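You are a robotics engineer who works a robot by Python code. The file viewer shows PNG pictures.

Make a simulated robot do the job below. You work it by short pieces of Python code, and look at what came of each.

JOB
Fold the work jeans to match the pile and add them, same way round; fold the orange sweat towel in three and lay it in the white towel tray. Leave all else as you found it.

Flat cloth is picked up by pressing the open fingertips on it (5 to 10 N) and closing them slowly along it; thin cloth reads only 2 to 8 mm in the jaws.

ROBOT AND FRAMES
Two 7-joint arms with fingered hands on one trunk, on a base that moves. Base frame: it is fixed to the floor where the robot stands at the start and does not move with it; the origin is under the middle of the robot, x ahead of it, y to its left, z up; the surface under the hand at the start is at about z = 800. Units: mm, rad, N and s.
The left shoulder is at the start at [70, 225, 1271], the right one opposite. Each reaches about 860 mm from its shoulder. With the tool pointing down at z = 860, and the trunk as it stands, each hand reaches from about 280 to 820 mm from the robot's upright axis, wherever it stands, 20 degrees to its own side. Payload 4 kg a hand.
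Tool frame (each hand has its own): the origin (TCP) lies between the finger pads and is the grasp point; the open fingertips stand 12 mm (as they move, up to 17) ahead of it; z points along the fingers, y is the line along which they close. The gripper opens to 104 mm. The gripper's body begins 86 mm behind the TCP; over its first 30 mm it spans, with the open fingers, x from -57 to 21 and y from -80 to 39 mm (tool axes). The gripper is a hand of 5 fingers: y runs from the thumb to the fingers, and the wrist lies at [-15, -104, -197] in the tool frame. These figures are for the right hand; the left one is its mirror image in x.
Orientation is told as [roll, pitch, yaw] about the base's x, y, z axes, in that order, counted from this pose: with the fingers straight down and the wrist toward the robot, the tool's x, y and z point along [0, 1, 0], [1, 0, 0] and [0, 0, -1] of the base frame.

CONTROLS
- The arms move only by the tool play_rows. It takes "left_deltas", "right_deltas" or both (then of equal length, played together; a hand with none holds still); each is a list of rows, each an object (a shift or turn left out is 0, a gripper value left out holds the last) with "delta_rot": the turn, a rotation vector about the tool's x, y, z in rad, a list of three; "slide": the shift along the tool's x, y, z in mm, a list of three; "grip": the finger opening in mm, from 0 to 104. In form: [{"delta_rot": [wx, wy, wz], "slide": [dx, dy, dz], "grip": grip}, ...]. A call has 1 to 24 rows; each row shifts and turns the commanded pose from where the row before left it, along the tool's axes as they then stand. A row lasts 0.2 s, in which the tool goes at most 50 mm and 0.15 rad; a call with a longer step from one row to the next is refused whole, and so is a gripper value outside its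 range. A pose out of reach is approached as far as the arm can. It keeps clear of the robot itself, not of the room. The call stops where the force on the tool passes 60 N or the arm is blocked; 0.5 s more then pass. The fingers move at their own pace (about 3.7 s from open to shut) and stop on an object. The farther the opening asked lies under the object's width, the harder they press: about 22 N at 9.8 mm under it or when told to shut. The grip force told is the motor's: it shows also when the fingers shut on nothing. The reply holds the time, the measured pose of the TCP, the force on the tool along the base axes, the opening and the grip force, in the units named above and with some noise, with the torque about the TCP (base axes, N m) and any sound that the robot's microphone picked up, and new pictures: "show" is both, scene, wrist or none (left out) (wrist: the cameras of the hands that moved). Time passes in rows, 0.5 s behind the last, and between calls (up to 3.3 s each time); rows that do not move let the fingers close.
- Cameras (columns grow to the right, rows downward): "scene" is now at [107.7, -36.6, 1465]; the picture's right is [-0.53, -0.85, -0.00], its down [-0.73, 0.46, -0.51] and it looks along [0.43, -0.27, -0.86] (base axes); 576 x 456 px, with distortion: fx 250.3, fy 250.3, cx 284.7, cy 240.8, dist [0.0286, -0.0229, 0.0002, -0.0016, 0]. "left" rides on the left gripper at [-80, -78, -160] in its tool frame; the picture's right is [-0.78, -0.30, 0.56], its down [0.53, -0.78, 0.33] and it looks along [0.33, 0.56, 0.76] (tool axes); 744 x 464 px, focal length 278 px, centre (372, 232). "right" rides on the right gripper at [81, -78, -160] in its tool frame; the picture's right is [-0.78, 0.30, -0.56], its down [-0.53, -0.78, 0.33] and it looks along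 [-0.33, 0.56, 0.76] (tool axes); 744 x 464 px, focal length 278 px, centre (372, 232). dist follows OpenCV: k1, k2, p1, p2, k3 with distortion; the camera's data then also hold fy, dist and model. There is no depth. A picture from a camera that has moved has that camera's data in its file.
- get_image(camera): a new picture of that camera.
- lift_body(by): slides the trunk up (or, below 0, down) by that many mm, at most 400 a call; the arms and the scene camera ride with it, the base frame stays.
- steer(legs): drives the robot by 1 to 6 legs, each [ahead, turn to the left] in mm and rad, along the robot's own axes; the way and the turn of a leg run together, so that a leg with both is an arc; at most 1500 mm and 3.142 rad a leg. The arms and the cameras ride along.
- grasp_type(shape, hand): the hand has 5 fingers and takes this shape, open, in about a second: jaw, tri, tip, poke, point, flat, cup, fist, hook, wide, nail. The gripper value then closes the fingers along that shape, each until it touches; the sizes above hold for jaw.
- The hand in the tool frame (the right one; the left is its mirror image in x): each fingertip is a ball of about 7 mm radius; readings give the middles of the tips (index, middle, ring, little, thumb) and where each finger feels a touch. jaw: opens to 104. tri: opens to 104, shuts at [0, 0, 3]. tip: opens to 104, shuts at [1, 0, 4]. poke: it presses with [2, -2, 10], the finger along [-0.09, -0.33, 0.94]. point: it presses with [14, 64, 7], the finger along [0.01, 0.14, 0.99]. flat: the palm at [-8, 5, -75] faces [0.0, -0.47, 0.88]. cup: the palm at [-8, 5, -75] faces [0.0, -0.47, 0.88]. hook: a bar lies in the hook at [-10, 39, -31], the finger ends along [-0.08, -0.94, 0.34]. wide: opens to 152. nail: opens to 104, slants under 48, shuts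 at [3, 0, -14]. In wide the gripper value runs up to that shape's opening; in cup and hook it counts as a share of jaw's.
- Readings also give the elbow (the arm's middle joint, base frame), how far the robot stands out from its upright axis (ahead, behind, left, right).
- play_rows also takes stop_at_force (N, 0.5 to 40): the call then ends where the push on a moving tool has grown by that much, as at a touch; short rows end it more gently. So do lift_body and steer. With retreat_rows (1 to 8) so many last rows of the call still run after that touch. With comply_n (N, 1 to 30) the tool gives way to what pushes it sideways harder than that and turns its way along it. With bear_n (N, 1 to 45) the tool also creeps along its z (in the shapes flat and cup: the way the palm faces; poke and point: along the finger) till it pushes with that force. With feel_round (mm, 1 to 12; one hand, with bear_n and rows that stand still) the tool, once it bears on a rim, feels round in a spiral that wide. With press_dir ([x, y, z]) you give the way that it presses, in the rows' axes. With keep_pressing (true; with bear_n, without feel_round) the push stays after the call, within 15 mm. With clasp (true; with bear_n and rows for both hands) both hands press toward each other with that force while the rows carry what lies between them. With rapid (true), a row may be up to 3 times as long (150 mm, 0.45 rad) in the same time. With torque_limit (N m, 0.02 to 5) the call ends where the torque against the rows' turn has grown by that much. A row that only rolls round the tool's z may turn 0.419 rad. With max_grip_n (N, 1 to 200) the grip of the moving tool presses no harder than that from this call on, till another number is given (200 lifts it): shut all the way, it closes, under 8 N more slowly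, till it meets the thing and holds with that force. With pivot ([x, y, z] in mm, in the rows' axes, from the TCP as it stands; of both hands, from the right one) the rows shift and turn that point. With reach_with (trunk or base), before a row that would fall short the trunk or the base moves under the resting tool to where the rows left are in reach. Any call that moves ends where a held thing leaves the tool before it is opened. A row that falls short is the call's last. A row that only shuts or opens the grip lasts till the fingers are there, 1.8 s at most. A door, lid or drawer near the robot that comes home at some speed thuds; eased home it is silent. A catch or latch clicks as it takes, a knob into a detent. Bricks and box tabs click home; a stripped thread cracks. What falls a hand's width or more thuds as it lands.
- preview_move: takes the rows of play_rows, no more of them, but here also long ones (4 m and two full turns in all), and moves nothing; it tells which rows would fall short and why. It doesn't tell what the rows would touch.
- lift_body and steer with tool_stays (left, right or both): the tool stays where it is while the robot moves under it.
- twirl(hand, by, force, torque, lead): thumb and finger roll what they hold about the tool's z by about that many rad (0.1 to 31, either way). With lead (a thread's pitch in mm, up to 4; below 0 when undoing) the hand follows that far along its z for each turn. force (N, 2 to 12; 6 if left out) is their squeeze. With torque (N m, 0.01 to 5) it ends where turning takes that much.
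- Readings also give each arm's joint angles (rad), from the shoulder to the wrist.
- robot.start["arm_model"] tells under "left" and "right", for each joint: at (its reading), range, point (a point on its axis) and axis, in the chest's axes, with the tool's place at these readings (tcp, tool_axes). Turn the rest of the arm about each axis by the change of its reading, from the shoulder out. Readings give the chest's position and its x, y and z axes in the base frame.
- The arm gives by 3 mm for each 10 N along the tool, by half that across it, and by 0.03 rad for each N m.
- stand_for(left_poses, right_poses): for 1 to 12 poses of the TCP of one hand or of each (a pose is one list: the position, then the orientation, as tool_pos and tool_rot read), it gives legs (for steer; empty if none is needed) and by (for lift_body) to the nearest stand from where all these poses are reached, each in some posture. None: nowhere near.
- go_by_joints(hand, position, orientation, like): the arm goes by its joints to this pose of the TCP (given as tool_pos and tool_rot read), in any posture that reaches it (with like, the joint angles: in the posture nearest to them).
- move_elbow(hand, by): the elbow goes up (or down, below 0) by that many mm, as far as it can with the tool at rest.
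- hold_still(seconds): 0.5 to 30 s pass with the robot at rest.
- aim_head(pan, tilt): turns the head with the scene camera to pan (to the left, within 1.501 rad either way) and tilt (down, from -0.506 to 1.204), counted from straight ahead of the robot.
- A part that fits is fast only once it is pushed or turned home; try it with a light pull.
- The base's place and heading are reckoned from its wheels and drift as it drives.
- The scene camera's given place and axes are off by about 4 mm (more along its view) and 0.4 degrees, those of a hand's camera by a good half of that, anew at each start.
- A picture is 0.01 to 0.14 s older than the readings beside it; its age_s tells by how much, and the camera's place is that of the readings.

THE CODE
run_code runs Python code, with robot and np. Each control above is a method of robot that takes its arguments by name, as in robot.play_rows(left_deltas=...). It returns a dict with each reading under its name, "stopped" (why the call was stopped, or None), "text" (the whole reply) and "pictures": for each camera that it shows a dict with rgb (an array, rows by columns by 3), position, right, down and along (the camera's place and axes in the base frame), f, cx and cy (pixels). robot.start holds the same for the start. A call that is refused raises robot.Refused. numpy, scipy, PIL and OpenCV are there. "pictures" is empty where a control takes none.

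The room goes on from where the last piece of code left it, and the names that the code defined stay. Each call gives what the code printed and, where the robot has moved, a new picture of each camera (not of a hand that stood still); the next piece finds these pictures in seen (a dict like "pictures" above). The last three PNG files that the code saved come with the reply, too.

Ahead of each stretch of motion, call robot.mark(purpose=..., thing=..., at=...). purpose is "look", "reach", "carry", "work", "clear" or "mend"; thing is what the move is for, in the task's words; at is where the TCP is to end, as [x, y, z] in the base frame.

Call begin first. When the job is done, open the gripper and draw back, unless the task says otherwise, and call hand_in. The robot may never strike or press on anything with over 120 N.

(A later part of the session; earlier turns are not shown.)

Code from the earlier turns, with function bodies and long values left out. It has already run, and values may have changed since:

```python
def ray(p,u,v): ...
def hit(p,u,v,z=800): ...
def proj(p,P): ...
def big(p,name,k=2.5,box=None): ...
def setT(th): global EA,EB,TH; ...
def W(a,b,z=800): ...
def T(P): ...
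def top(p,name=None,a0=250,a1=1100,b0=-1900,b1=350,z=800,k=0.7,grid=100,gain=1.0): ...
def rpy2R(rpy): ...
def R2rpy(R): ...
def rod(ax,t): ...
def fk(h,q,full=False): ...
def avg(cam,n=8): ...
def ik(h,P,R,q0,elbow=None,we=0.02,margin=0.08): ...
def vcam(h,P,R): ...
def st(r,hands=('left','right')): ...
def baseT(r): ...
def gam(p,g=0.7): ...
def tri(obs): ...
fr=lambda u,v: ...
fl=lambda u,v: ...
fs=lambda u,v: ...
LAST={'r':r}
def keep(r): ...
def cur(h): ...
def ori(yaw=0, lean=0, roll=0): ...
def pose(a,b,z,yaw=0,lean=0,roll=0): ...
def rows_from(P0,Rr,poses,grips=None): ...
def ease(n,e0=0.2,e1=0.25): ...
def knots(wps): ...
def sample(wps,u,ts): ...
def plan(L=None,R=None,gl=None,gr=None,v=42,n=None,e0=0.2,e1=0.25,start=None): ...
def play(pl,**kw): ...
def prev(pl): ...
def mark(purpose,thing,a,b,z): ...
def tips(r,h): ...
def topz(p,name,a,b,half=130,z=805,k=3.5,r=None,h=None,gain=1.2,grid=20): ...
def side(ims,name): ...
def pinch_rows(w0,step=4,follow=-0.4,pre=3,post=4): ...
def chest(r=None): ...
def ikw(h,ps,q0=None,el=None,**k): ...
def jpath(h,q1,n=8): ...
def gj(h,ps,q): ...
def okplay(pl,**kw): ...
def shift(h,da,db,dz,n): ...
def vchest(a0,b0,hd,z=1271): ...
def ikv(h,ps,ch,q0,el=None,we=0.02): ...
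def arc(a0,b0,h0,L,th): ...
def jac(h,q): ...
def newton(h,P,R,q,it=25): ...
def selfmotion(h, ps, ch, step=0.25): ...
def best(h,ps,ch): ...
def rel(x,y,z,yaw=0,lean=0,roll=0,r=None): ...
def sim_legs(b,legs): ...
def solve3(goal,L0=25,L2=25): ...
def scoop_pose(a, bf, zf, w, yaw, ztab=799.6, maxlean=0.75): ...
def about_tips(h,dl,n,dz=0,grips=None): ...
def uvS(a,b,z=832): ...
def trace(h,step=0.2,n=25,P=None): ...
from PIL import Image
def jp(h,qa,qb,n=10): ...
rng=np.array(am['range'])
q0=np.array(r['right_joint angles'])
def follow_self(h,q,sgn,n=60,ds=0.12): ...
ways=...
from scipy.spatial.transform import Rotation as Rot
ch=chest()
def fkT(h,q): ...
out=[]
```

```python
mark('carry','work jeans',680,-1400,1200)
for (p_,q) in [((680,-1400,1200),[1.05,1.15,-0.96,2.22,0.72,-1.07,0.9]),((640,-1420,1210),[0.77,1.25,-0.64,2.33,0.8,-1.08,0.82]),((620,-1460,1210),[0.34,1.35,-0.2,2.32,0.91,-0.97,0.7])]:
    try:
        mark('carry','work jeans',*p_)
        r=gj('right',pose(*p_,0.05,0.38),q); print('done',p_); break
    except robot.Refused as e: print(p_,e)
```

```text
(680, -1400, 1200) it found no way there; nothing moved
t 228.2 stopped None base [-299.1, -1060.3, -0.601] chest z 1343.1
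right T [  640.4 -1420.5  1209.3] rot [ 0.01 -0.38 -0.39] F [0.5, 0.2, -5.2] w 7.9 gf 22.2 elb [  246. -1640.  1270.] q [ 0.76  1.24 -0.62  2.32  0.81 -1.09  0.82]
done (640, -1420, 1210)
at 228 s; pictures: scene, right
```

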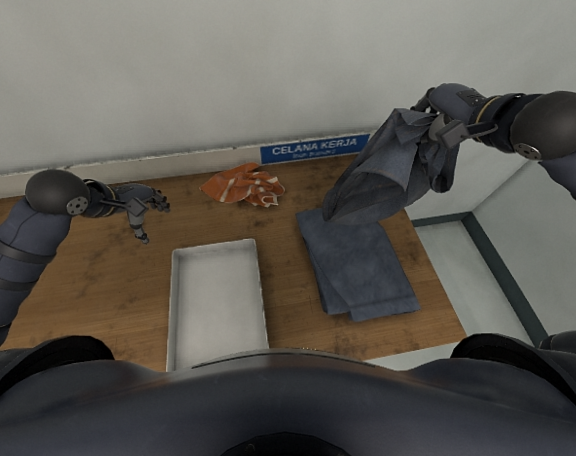

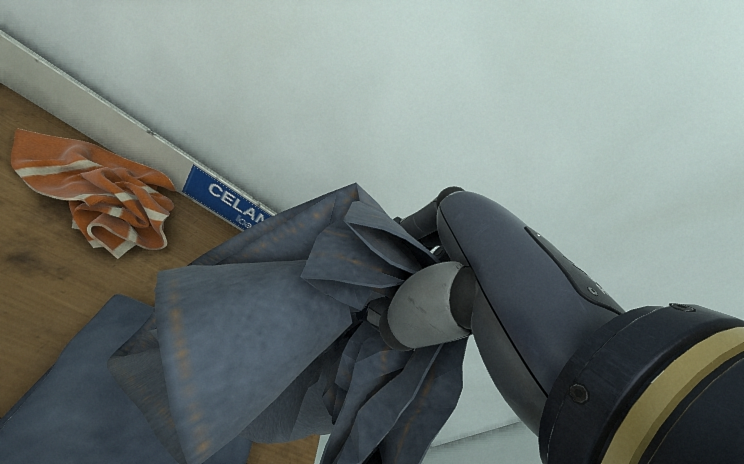

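```python
pl=plan(R=ways,v=48,e0=0.05,e1=0.05); prev(pl)
ps_=avg('scene',8); pr_=avg('right',6); pl_=avg('left',4)
def crop(p,box,k,name,g=0.7):
    im=(255*(np.clip(p['rgb'],0,255)/255.)**g).astype(np.uint8)
    I=Image.fromarray(im).crop(box); I=I.resize((int(I.width*k),int(I.height*k)),Image.BICUBIC)
    from PIL import ImageDraw
    d=ImageDraw.Draw(I)
    stp=20 if k>=3 else 50
    for x in range((box[0]//stp+1)*stp,box[2],stp): d.line([((x-box[0]+.5)*k,0),((x-box[0]+.5)*k,8)],fill=(255,255,0)); d.text(((x-box[0])*k-8,9),str(x),fill=(255,255,0))
    for y in range((box[1]//stp+1)*stp,box[3],stp): d.line([(0,(y-box[1]+.5)*k),(8,(y-box[1]+.5)*k)],fill=(255,255,0)); d.text((10,(y-box[1])*k-4),str(y),fill=(255,255,0))
    I.save(name)
crop(ps_,(280,70,500,330),4.5,'s.png',0.6)
crop(pr_,(60,150,540,464),2.4,'r.png',0.7)
```

```text
15 rows: every row is in reach
right fingertips at the last pose, as now bent (base frame): [[-97.0, -1462.0, 871.0], [-104.0, -1476.0, 870.0], [-115.0, -1490.0, 871.0], [-128.0, -1500.0, 882.0], [-118.0, -1457.0, 861.0]]
at 233 s; pictures: scene, s.png, r.png
```

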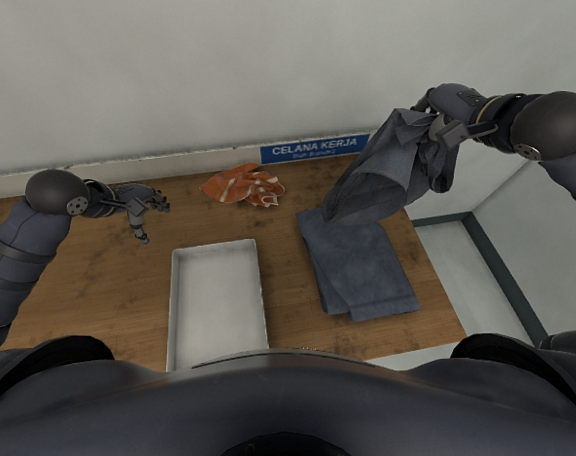

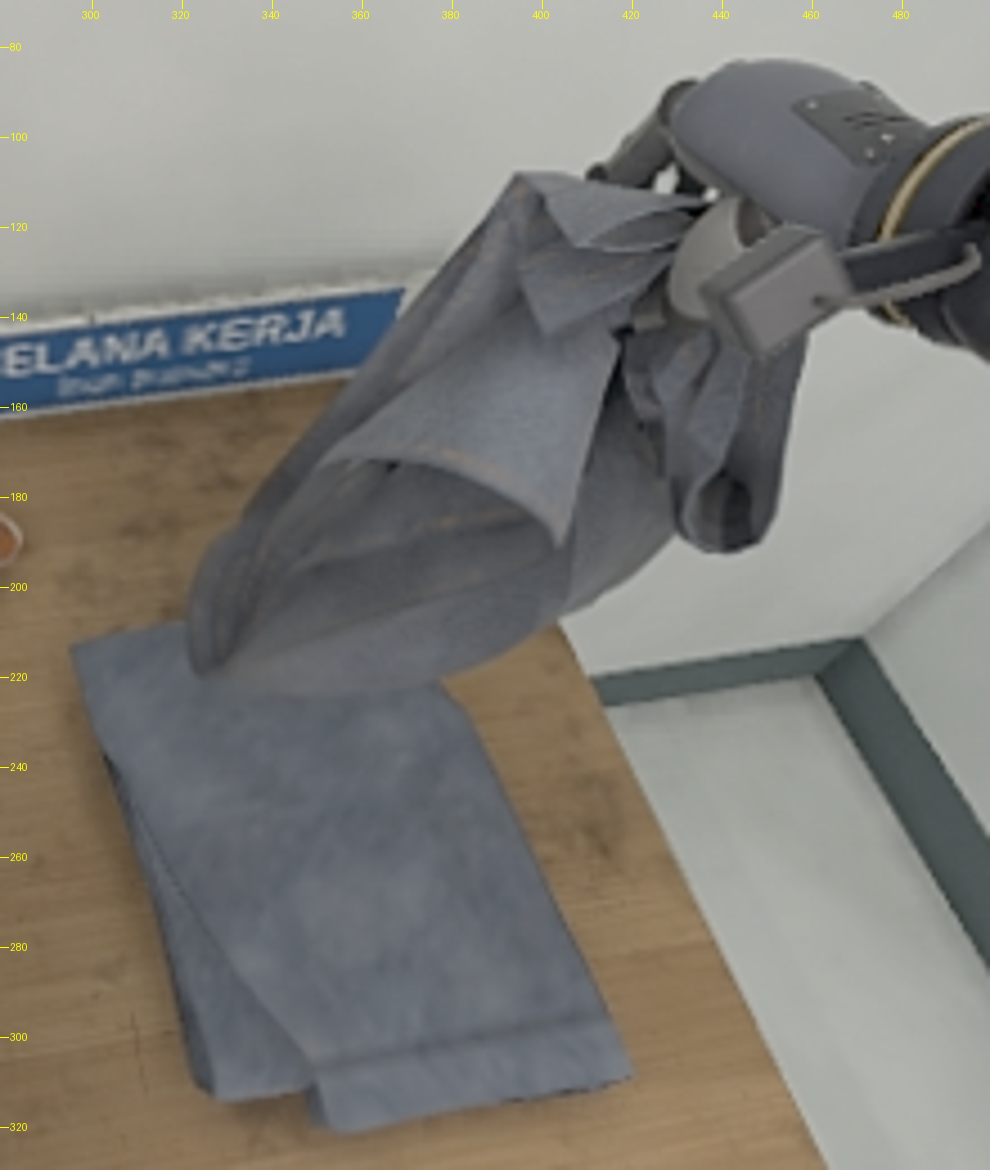

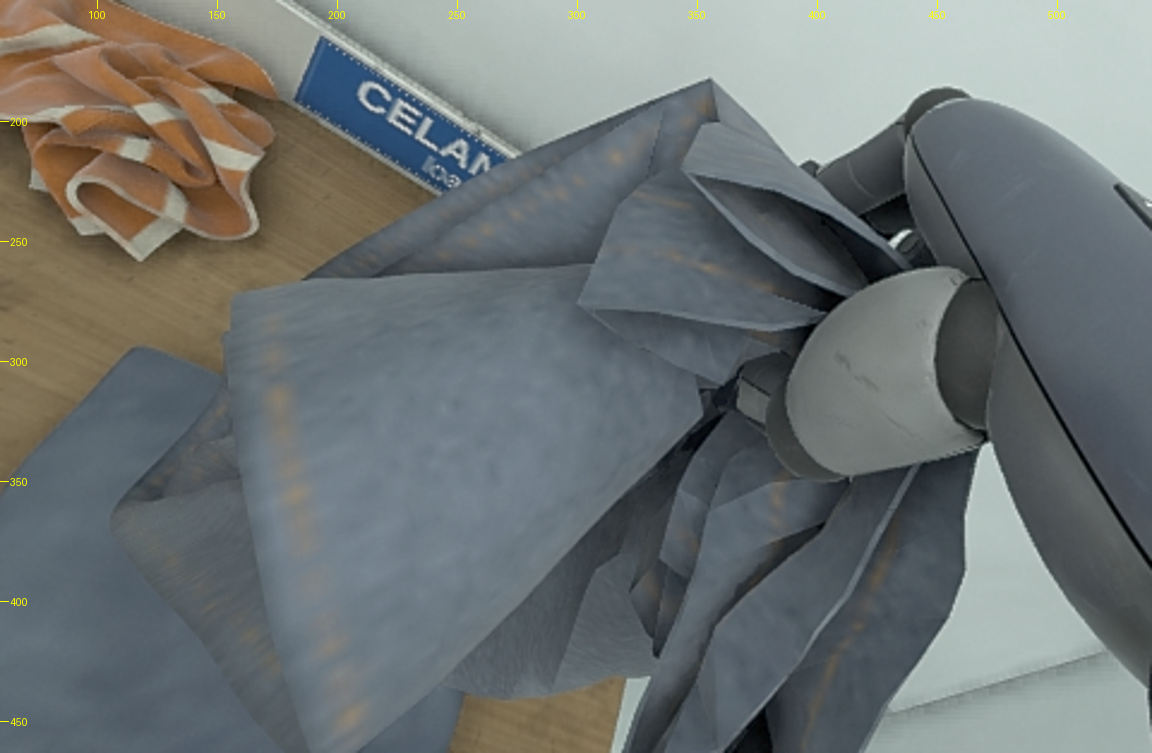

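```python
def tT(obs):
    o=tri(obs); 
    return o
for nm,s_,r_ in [('botleft',(325,219),(107,365)),('wing side top',(349,173),(156,273)),('waist corner',(395,108),(356,183)),('flap',(401,143),(301,276)),('right end',(429,188),(333,431)),('fold mid',(405,205),(275,440))]:
    print(nm,tT([(ps_,*s_),(pr_,*r_)]))
for uv in [(325,219),(350,224),(378,221),(405,205),(429,188),(404,190),(441,192)]:
    print(uv,[np.round(hit(ps_,*uv,z=z),0) for z in (900,950,1000,1050)])
```

```text
botleft (array([   39.04, -1438.4 ,   939.68]), [4.7, 13.8])
wing side top (array([   23.46, -1446.67,  1134.91]), [3.1, 10.0])
waist corner (array([   36.51, -1531.59,  1246.57]), [0.7, 1.5])
flap (array([  -19.88, -1504.94,  1216.23]), [2.2, 6.9])
right end (array([  -84.33, -1584.5 ,  1108.5 ]), [0.0, 0.1])
fold mid (array([  -72.93, -1564.84,  1047.02]), [1.5, 4.4])
(325, 219) [array([   70., -1459.,   900.]), array([   49., -1433.,   950.]), array([   27., -1407.,  1000.]), array([    6., -1380.,  1050.])]
(350, 224) [array([   14., -1509.,   900.]), array([   -3., -1479.,   950.]), array([  -20., -1449.,  1000.]), array([  -37., -1419.,  1050.])]
(378, 221) [array([  -25., -1585.,   900.]), array([  -39., -1549.,   950.]), array([  -53., -1513.,  1000.]), array([  -67., -1477.,  1050.])]
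(405, 205) [array([  -30., -1695.,   900.]), array([  -44., -1651.,   950.]), array([  -57., -1606.,  1000.]), array([  -71., -1561.,  1050.])]
(429, 188) [array([  -27., -1809.,   900.]), array([  -41., -1755.,   950.]), array([  -54., -1701.,  1000.]), array([  -68., -1647.,  1050.])]
(404, 190) [array([   13., -1737.,   900.]), array([   -4., -1689.,   950.]), array([  -21., -1641.,  1000.]), array([  -38., -1593.,  1050.])]
(441, 192) [array([  -59., -1828.,   900.]), array([  -71., -1772.,   950.]), array([  -82., -1717.,  1000.]), array([  -93., -1662.,  1050.])]
at 233 s; pictures: none, as the robot has not moved
```

```python
mark('carry','work jeans',640,-1369,1040)
ways=[pose(725,-1380,1175,0.04,0.38),pose(762,-1369,1135,0.03,0.38),pose(758,-1369,1105,0.03,0.38),pose(710,-1369,1075,0.03,0.40),pose(640,-1369,1040,0.03,0.42)]
pl=plan(R=ways,v=20,e0=0.2,e1=0.2); print(len(pl['right_deltas']))
r=okplay(pl); r=LAST['r']; st(r,['right'])
ps_=avg('scene',8); pr_=avg('right',6)
crop(ps_,(270,130,470,340),5,'s.png',0.6)
crop(pr_,(0,100,560,464),2.0,'r.png',0.7)
```

```text
23
t 238.3 stopped None base [-299.1, -1060.3, -0.601] chest z 1343.6
right T [  639.7 -1369.1  1039.8] rot [-0.01 -0.42 -0.39] F [0.4, 1.3, -4.3] w 7.9 gf 21.9 elb [  235. -1600.  1170.] q [ 0.34  1.   -0.78  2.24  0.06 -0.93  1.04]
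t 238.3 stopped None base [-299.1, -1060.3, -0.601] chest z 1343.6
right T [  639.7 -1369.1  1039.8] rot [-0.01 -0.42 -0.39] F [0.4, 1.3, -4.3] w 7.9 gf 21.9 elb [  235. -1600.  1170.] q [ 0.34  1.   -0.78  2.24  0.06 -0.93  1.04]
at 239 s; pictures: scene, right, s.png, r.png
```

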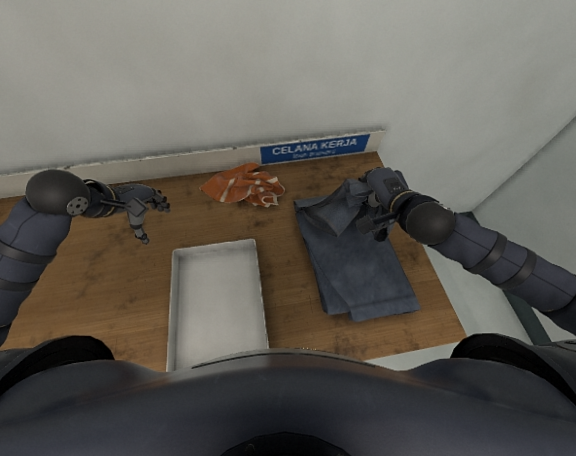

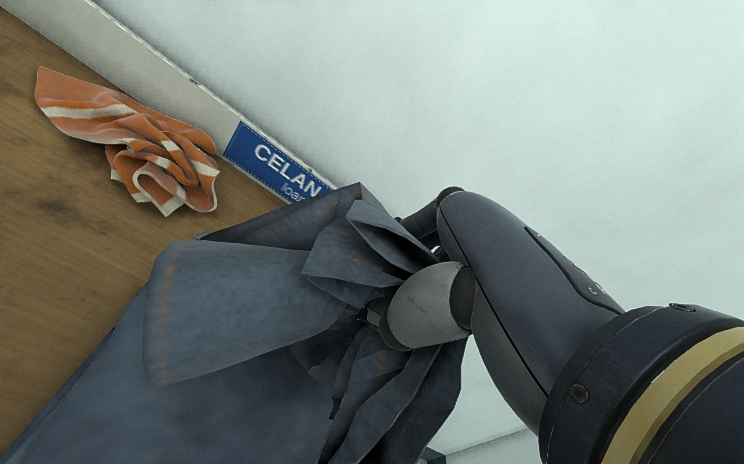

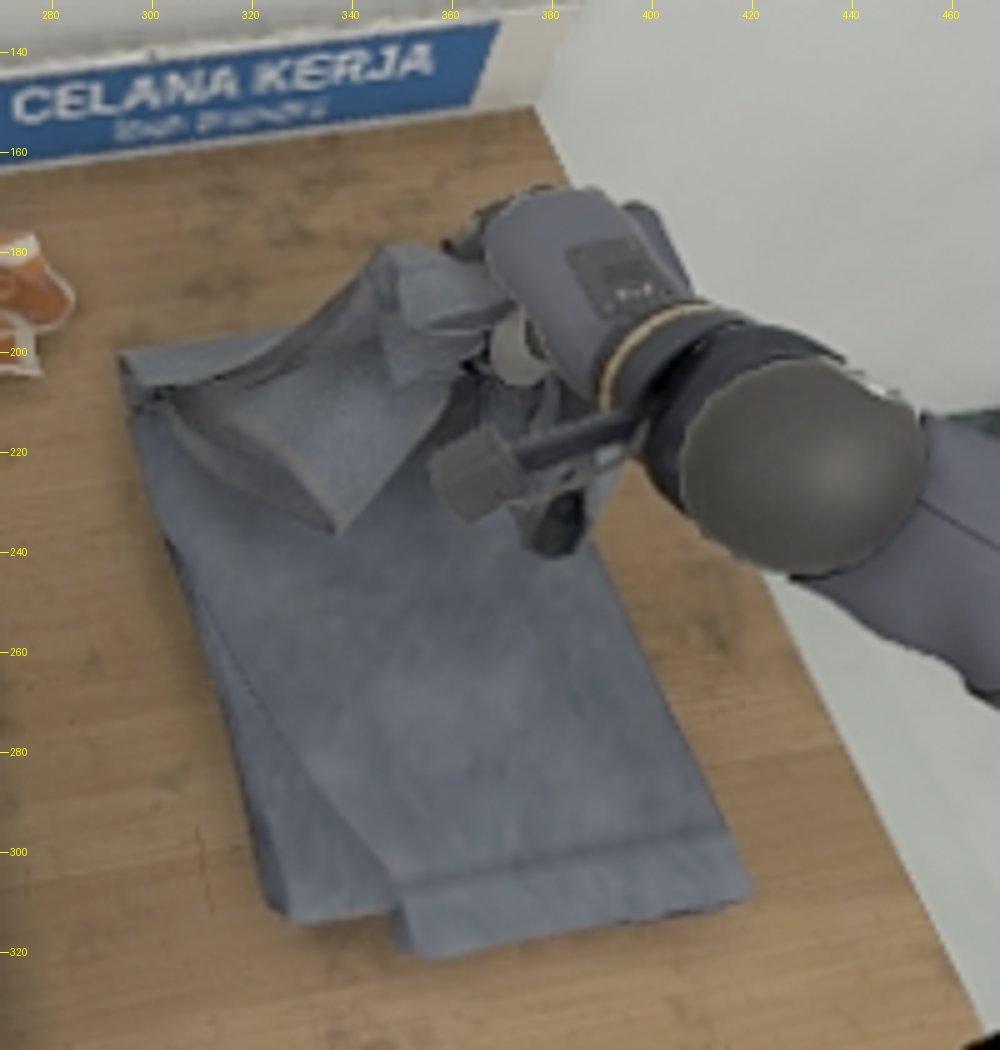

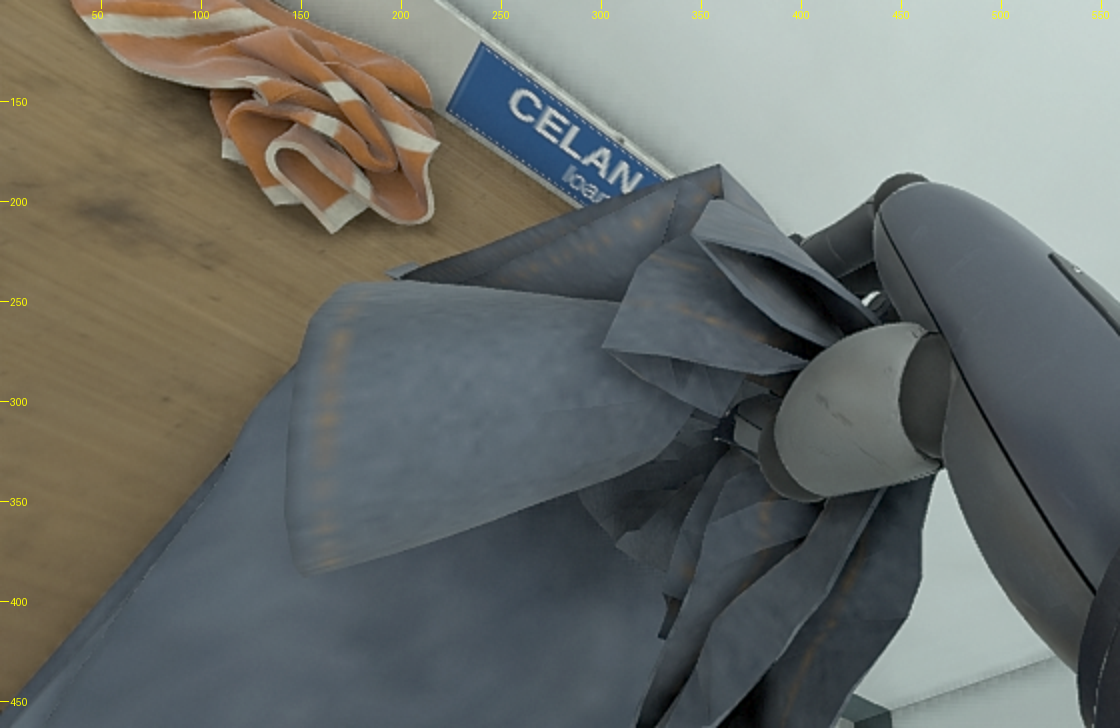

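```python
def tT(obs):
    o=tri(obs); return T(o[0]).round(0),o[1]
print('far-left',tT([(ps_,294,201),(pr_,193,236)]))
print('wing tip',tT([(ps_,337,236),(pr_,153,385)]))
print('wing side',tT([(ps_,322,213),(pr_,165,245)]))
for uv in [(294,201),(296,210),(328,196),(380,240),(296.5,213.5)]:
    print(uv,[T(hit(ps_,*uv,z=z)).round(0) for z in (850,870,900,930)])
```

```text
far-left (array([  809., -1226.,   816.]), [2.7, 7.3])
wing tip (array([  569., -1292.,   975.]), [2.1, 12.5])
wing side (array([  621., -1258.,  1008.]), [2.7, 13.7])
(294, 201) [array([  795., -1224.,   850.]), array([  780., -1221.,   870.]), array([  758., -1216.,   900.]), array([  736., -1210.,   930.])]
(296, 210) [array([  757., -1224.,   850.]), array([  744., -1220.,   870.]), array([  723., -1215.,   900.]), array([  703., -1210.,   930.])]
(328, 196) [array([  796., -1343.,   850.]), array([  781., -1336.,   870.]), array([  759., -1326.,   900.]), array([  737., -1315.,   930.])]
(380, 240) [array([  603., -1459.,   850.]), array([  594., -1449.,   870.]), array([  580., -1433.,   900.]), array([  566., -1418.,   930.])]
(296.5, 213.5) [array([  743., -1223.,   850.]), array([  730., -1219.,   870.]), array([  710., -1214.,   900.]), array([  690., -1209.,   930.])]
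at 239 s; pictures: none, as the robot has not moved
```

```python
mark('carry','work jeans',525,-1369,960)
ways=[pose(575,-1369,1005,0.03,0.44),pose(525,-1369,960,0.03,0.46)]
pl=plan(R=ways,v=16,e0=0.2,e1=0.3); print(len(pl['right_deltas']))
r=okplay(pl); r=LAST['r']
ps_=avg('scene',8); pr_=avg('right',6)
crop(ps_,(270,160,470,350),5,'s.png',0.6)
crop(pr_,(0,100,560,464),2.0,'r.png',0.7)
```

```text
12
t 241.6 stopped None base [-299.1, -1060.3, -0.601] chest z 1343.5
right T [  525.3 -1368.4   960.8] rot [ 0.01 -0.46 -0.4 ] F [1.0, -1.0, -2.6] w 7.9 gf 22.0 elb [  140. -1603.  1186.] q [-0.21  1.11 -0.72  2.31 -0.6  -0.78  1.47]
at 242 s; pictures: scene, right, s.png, r.png
```

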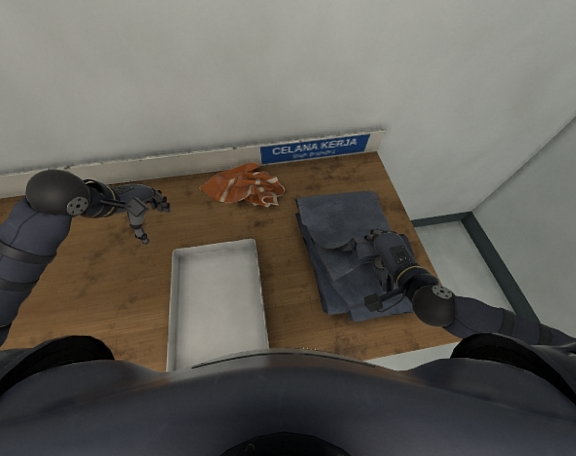

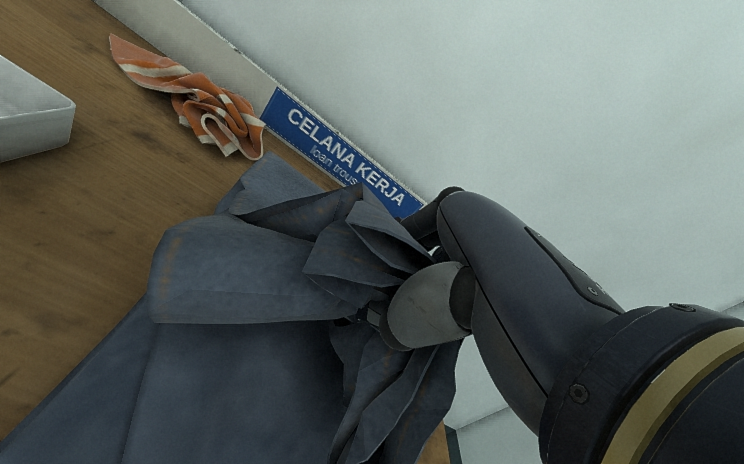

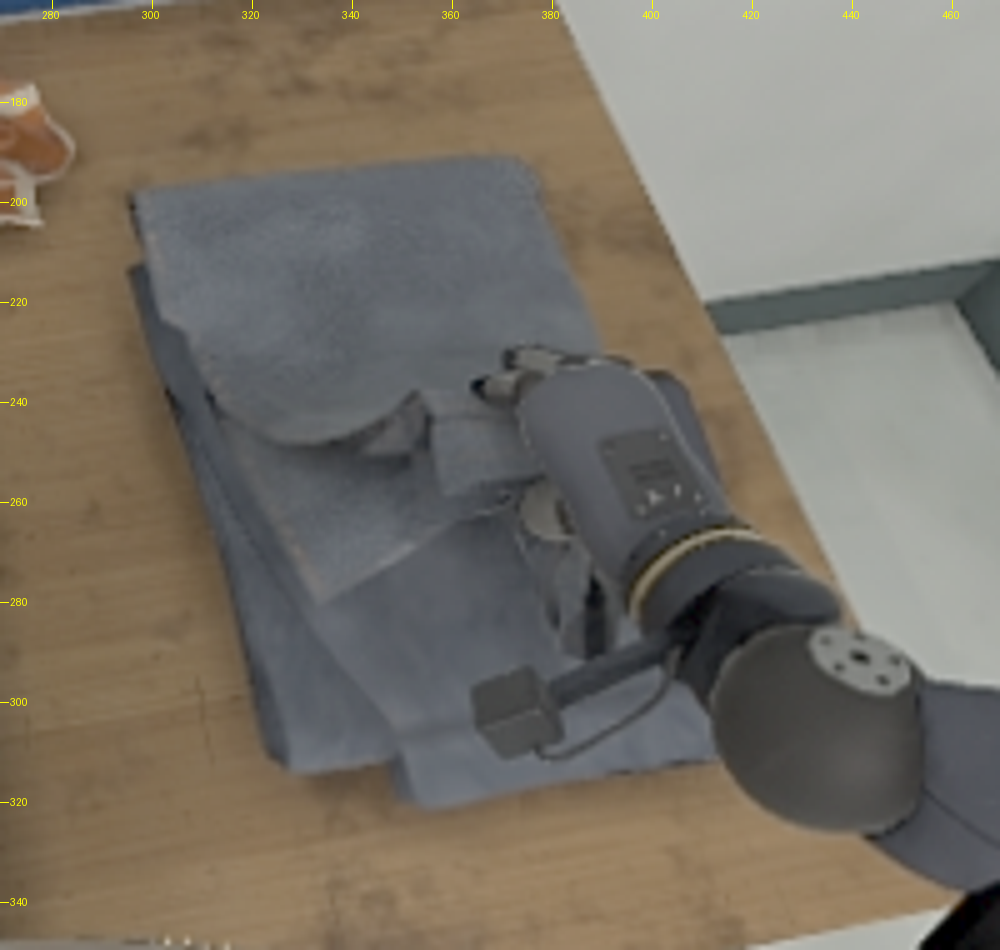

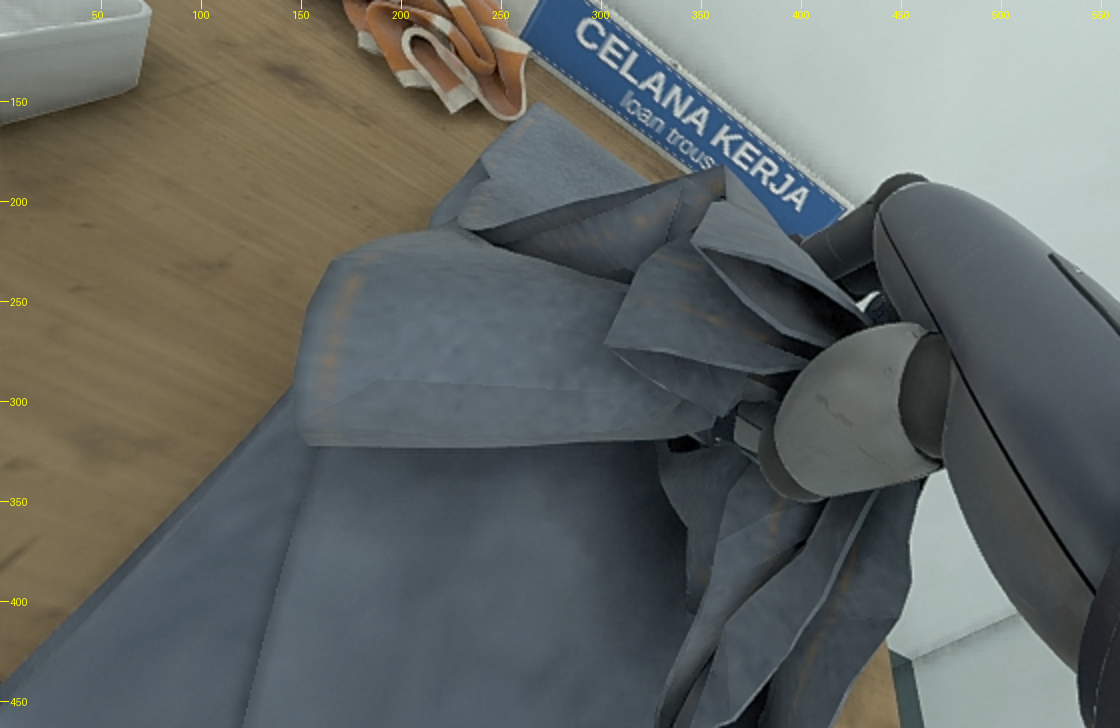

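```python
print('far-left',tT([(ps_,297,198),(pr_,268,152)]))
print('wing tip',tT([(ps_,334,280),(pr_,152,321)]))
for uv in [(297,198),(374,190.5),(295.5,213.5),(386,291),(419,309),(354,321)]:
    print(uv,[T(hit(ps_,*uv,z=z)).round(0) for z in (825,850,870,890)])
top(ps_,'t.png',a0=300,a1=900,b0=-1650,b1=-1100,z=865,k=1.6,grid=50,gain=1.5)
```

```text
far-left (array([  793., -1233.,   866.]), [0.0, 0.0])
wing tip (array([  486., -1273.,   889.]), [1.0, 6.1])
(297, 198) [array([  824., -1241.,   825.]), array([  805., -1236.,   850.]), array([  790., -1233.,   870.]), array([  775., -1229.,   890.])]
(374, 190.5) [array([  811., -1520.,   825.]), array([  792., -1505.,   850.]), array([  777., -1494.,   870.]), array([  763., -1482.,   890.])]
(295.5, 213.5) [array([  760., -1224.,   825.]), array([  744., -1220.,   850.]), array([  731., -1216.,   870.]), array([  717., -1213.,   890.])]
(386, 291) [array([  451., -1431.,   825.]), array([  445., -1420.,   850.]), array([  441., -1411.,   870.]), array([  436., -1402.,   890.])]
(419, 309) [array([  387., -1504.,   825.]), array([  383., -1490.,   850.]), array([  381., -1478.,   870.]), array([  378., -1467.,   890.])]
(354, 321) [array([  386., -1315.,   825.]), array([  382., -1308.,   850.]), array([  379., -1302.,   870.]), array([  377., -1296.,   890.])]
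at 242 s; pictures: t.png
```

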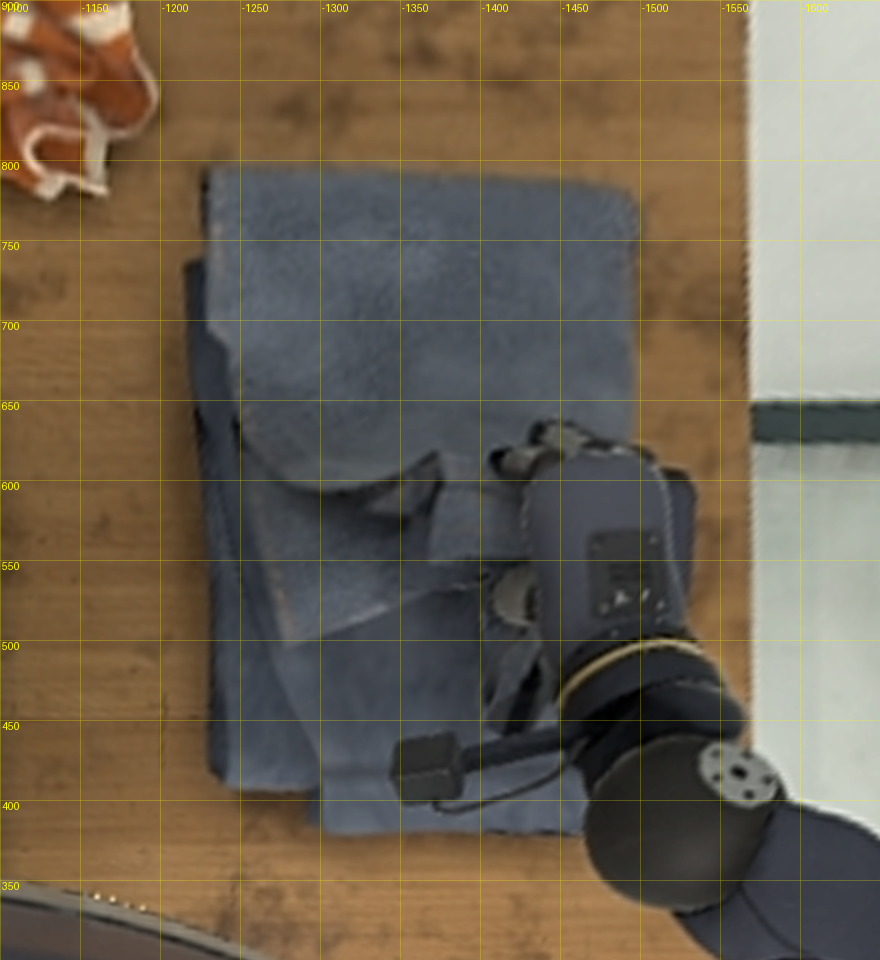

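```python
mark('carry','work jeans',474,-1368,925)
ways=[pose(488,-1368,955,0.05,0.47),pose(474,-1368,925,0.08,0.48)]
pl=plan(R=ways,v=11,e0=0.2,e1=0.3); print(len(pl['right_deltas']))
r=okplay(pl); r=LAST['r']
ps_=avg('scene',8); pr_=avg('right',6)
top(ps_,'t.png',a0=300,a1=900,b0=-1650,b1=-1100,z=865,k=1.6,grid=50,gain=1.5)
crop(pr_,(0,100,560,464),2.0,'r.png',0.7)
```

```text
9
t 244.1 stopped None base [-299.1, -1060.3, -0.601] chest z 1343.6
right T [  473.5 -1367.    925.2] rot [ 0.   -0.48 -0.36] F [1.0, -0.7, -0.5] w 7.9 gf 22.2 elb [  105. -1598.  1196.] q [-0.45  1.12 -0.69  2.25 -0.98 -0.71  1.72]
at 244 s; pictures: scene, right, t.png, r.png
```

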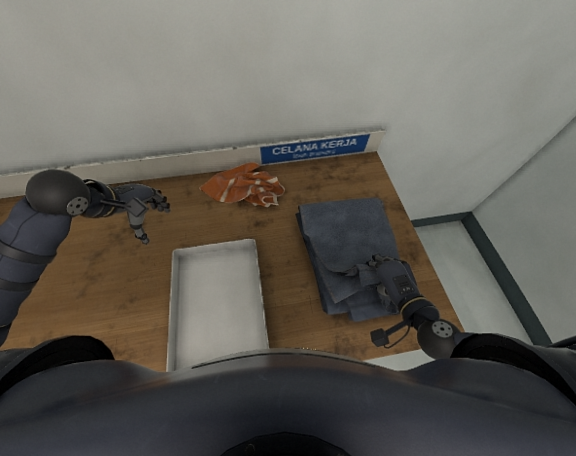

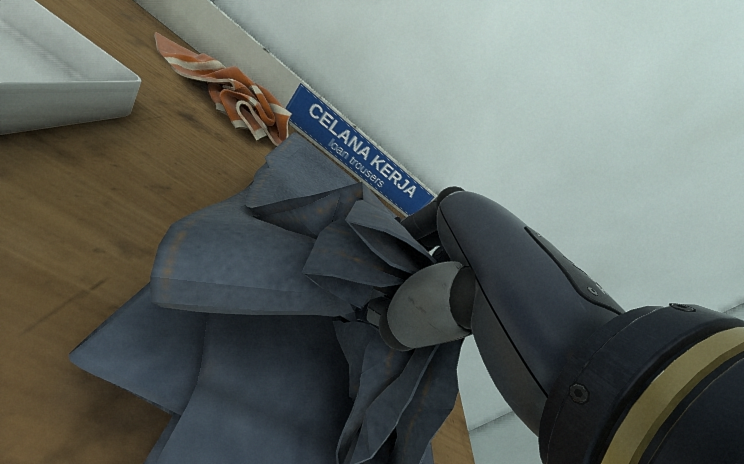

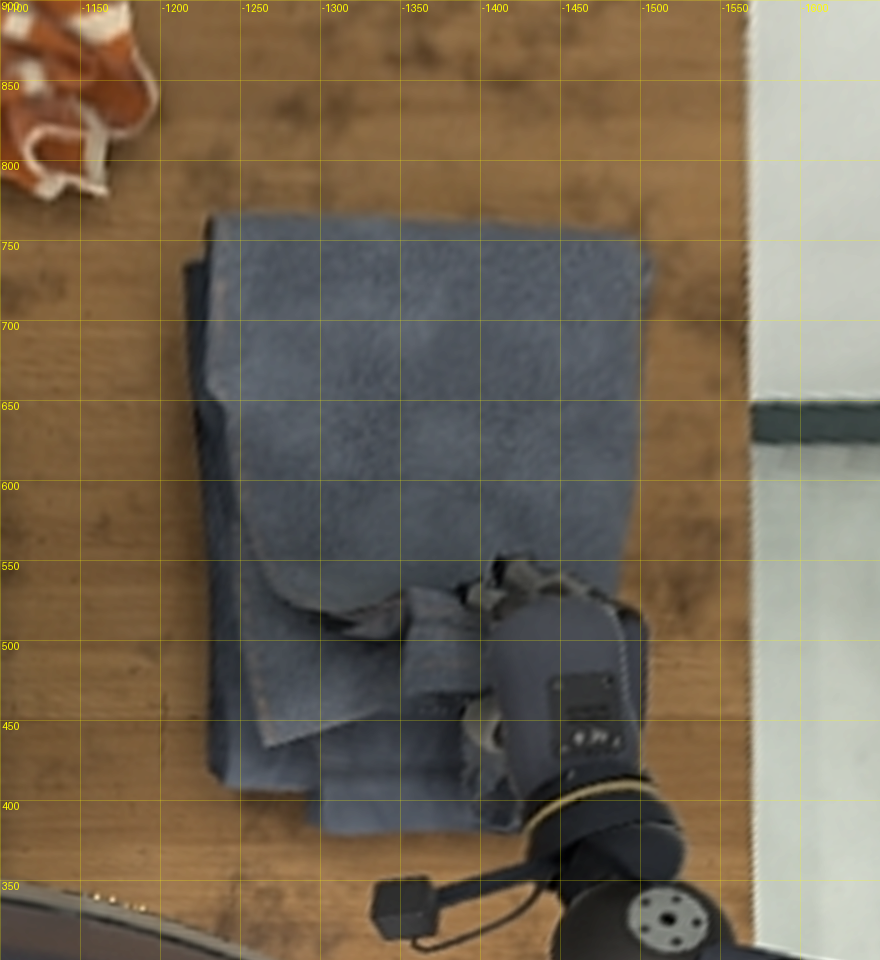

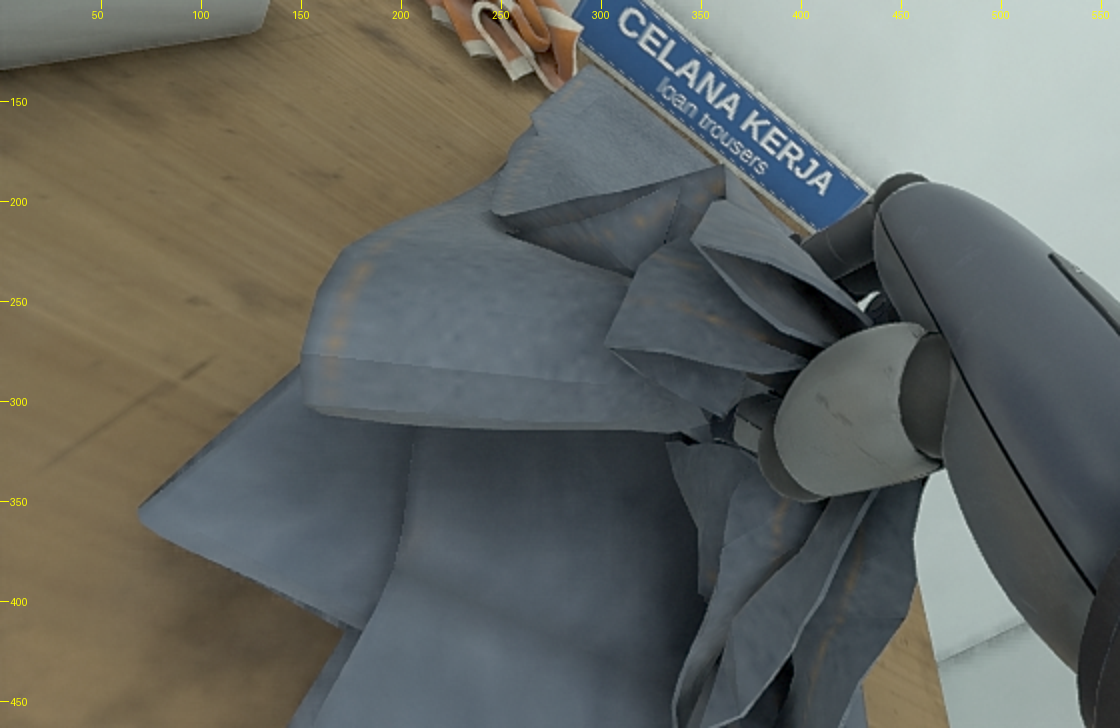

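```python
mark('carry','work jeans',462,-1368,870)
ways=[pose(466,-1368,895,0.1,0.48),pose(462,-1368,870,0.1,0.48)]
pl=plan(R=ways,v=10,e0=0.2,e1=0.3); print(len(pl['right_deltas']))
r=okplay(pl,stop_at_force=8); r=LAST['r']
ps_=avg('scene',8); pr_=avg('right',6)
top(ps_,'t.png',a0=300,a1=900,b0=-1650,b1=-1100,z=865,k=1.6,grid=50,gain=1.5)
crop(pr_,(0,100,560,464),2.0,'r.png',0.7)
```

```text
8
t 247.1 stopped stopped in row 7 (right hand): the force on the tool changed by as much as was asked; the commanded pose now lies on the row's line, as far along as the tool got base [-299.1, -1060.3, -0.601] chest z 1343.5
right T [  464.9 -1368.1   886. ] rot [-0.   -0.48 -0.33] F [0.3, -0.9, 3.0] w 8.2 gf 22.0 elb [   99. -1587.  1180.] q [-0.45  1.06 -0.71  2.12 -1.13 -0.63  1.83]
at 247 s; pictures: scene, right, t.png, r.png
```

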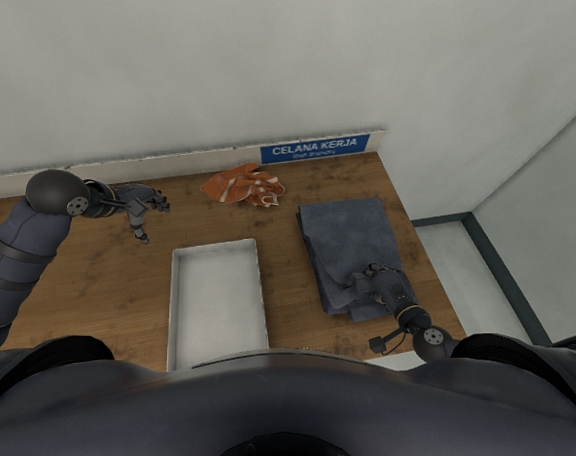

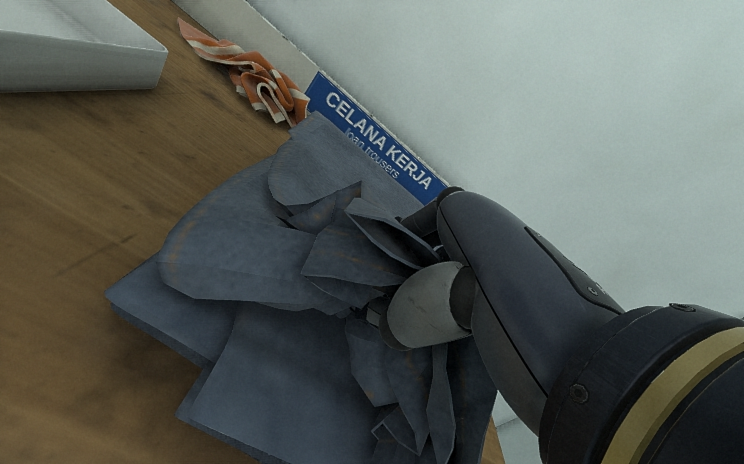

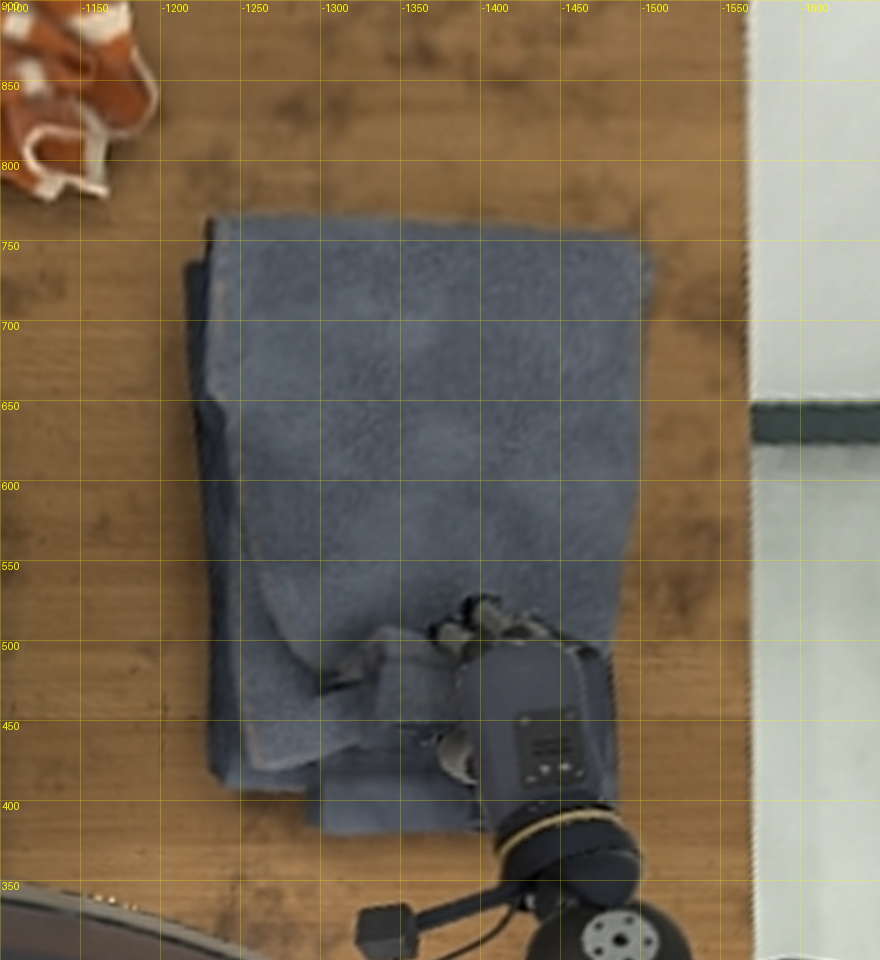

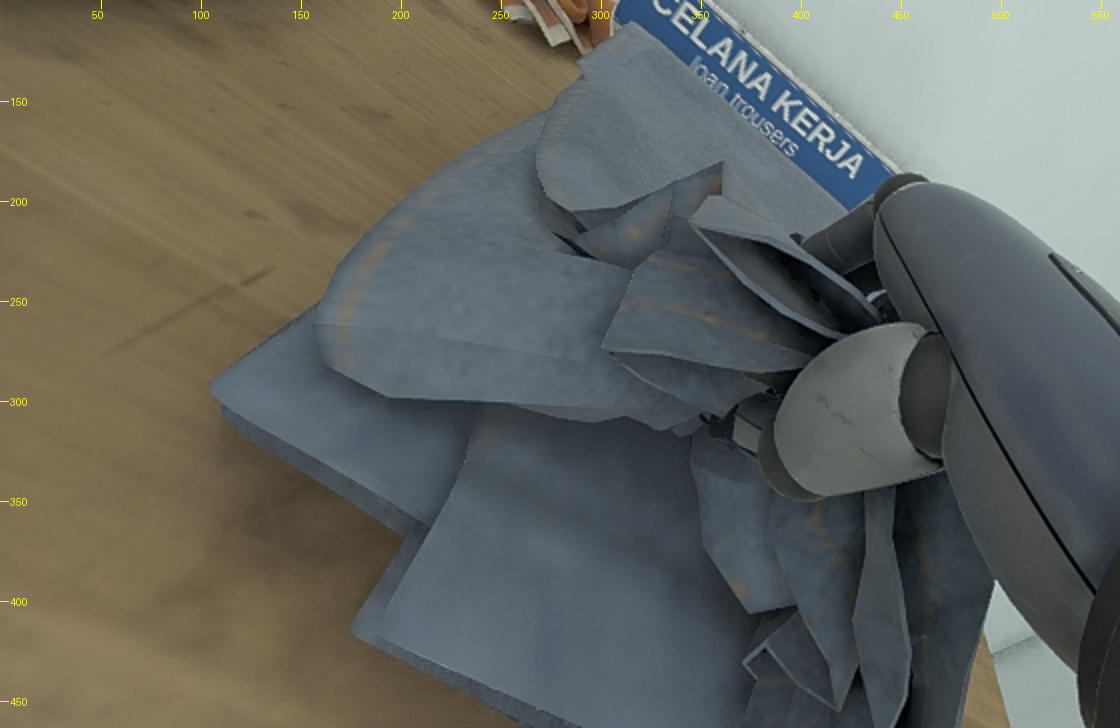

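```python
mark('clear','work jeans',432,-1370,895)
ways=[pose(450,-1369,891,0.08,0.25),pose(432,-1370,895,0.05,0.0)]
pl=plan(R=ways,n=12,e0=0.15,e1=0.15)
rows=pl['right_deltas']
for i,rw in enumerate(rows): rw['grip']=float(8+(72-8)*min(1,(i+1)/11))
r=okplay(pl); r=LAST['r']; tips(r,'right')
ps_=avg('scene',8); pr_=avg('right',6)
top(ps_,'t.png',a0=300,a1=900,b0=-1650,b1=-1100,z=865,k=1.6,grid=50,gain=1.5)
crop(pr_,(100,100,600,464),2.2,'r.png',0.7)
```

```text
t 250.9 stopped None base [-299.1, -1060.3, -0.601] chest z 1343.6
right T [  431.7 -1370.8   894.3] rot [ 0.   -0.   -0.38] F [0.4, 0.4, 1.5] w 72.3 gf 0.0 elb [  149. -1617.  1209.] q [-0.15  1.2  -0.87  2.33 -0.1  -0.9   1.21]
at 251 s; pictures: scene, right, t.png, r.png
```

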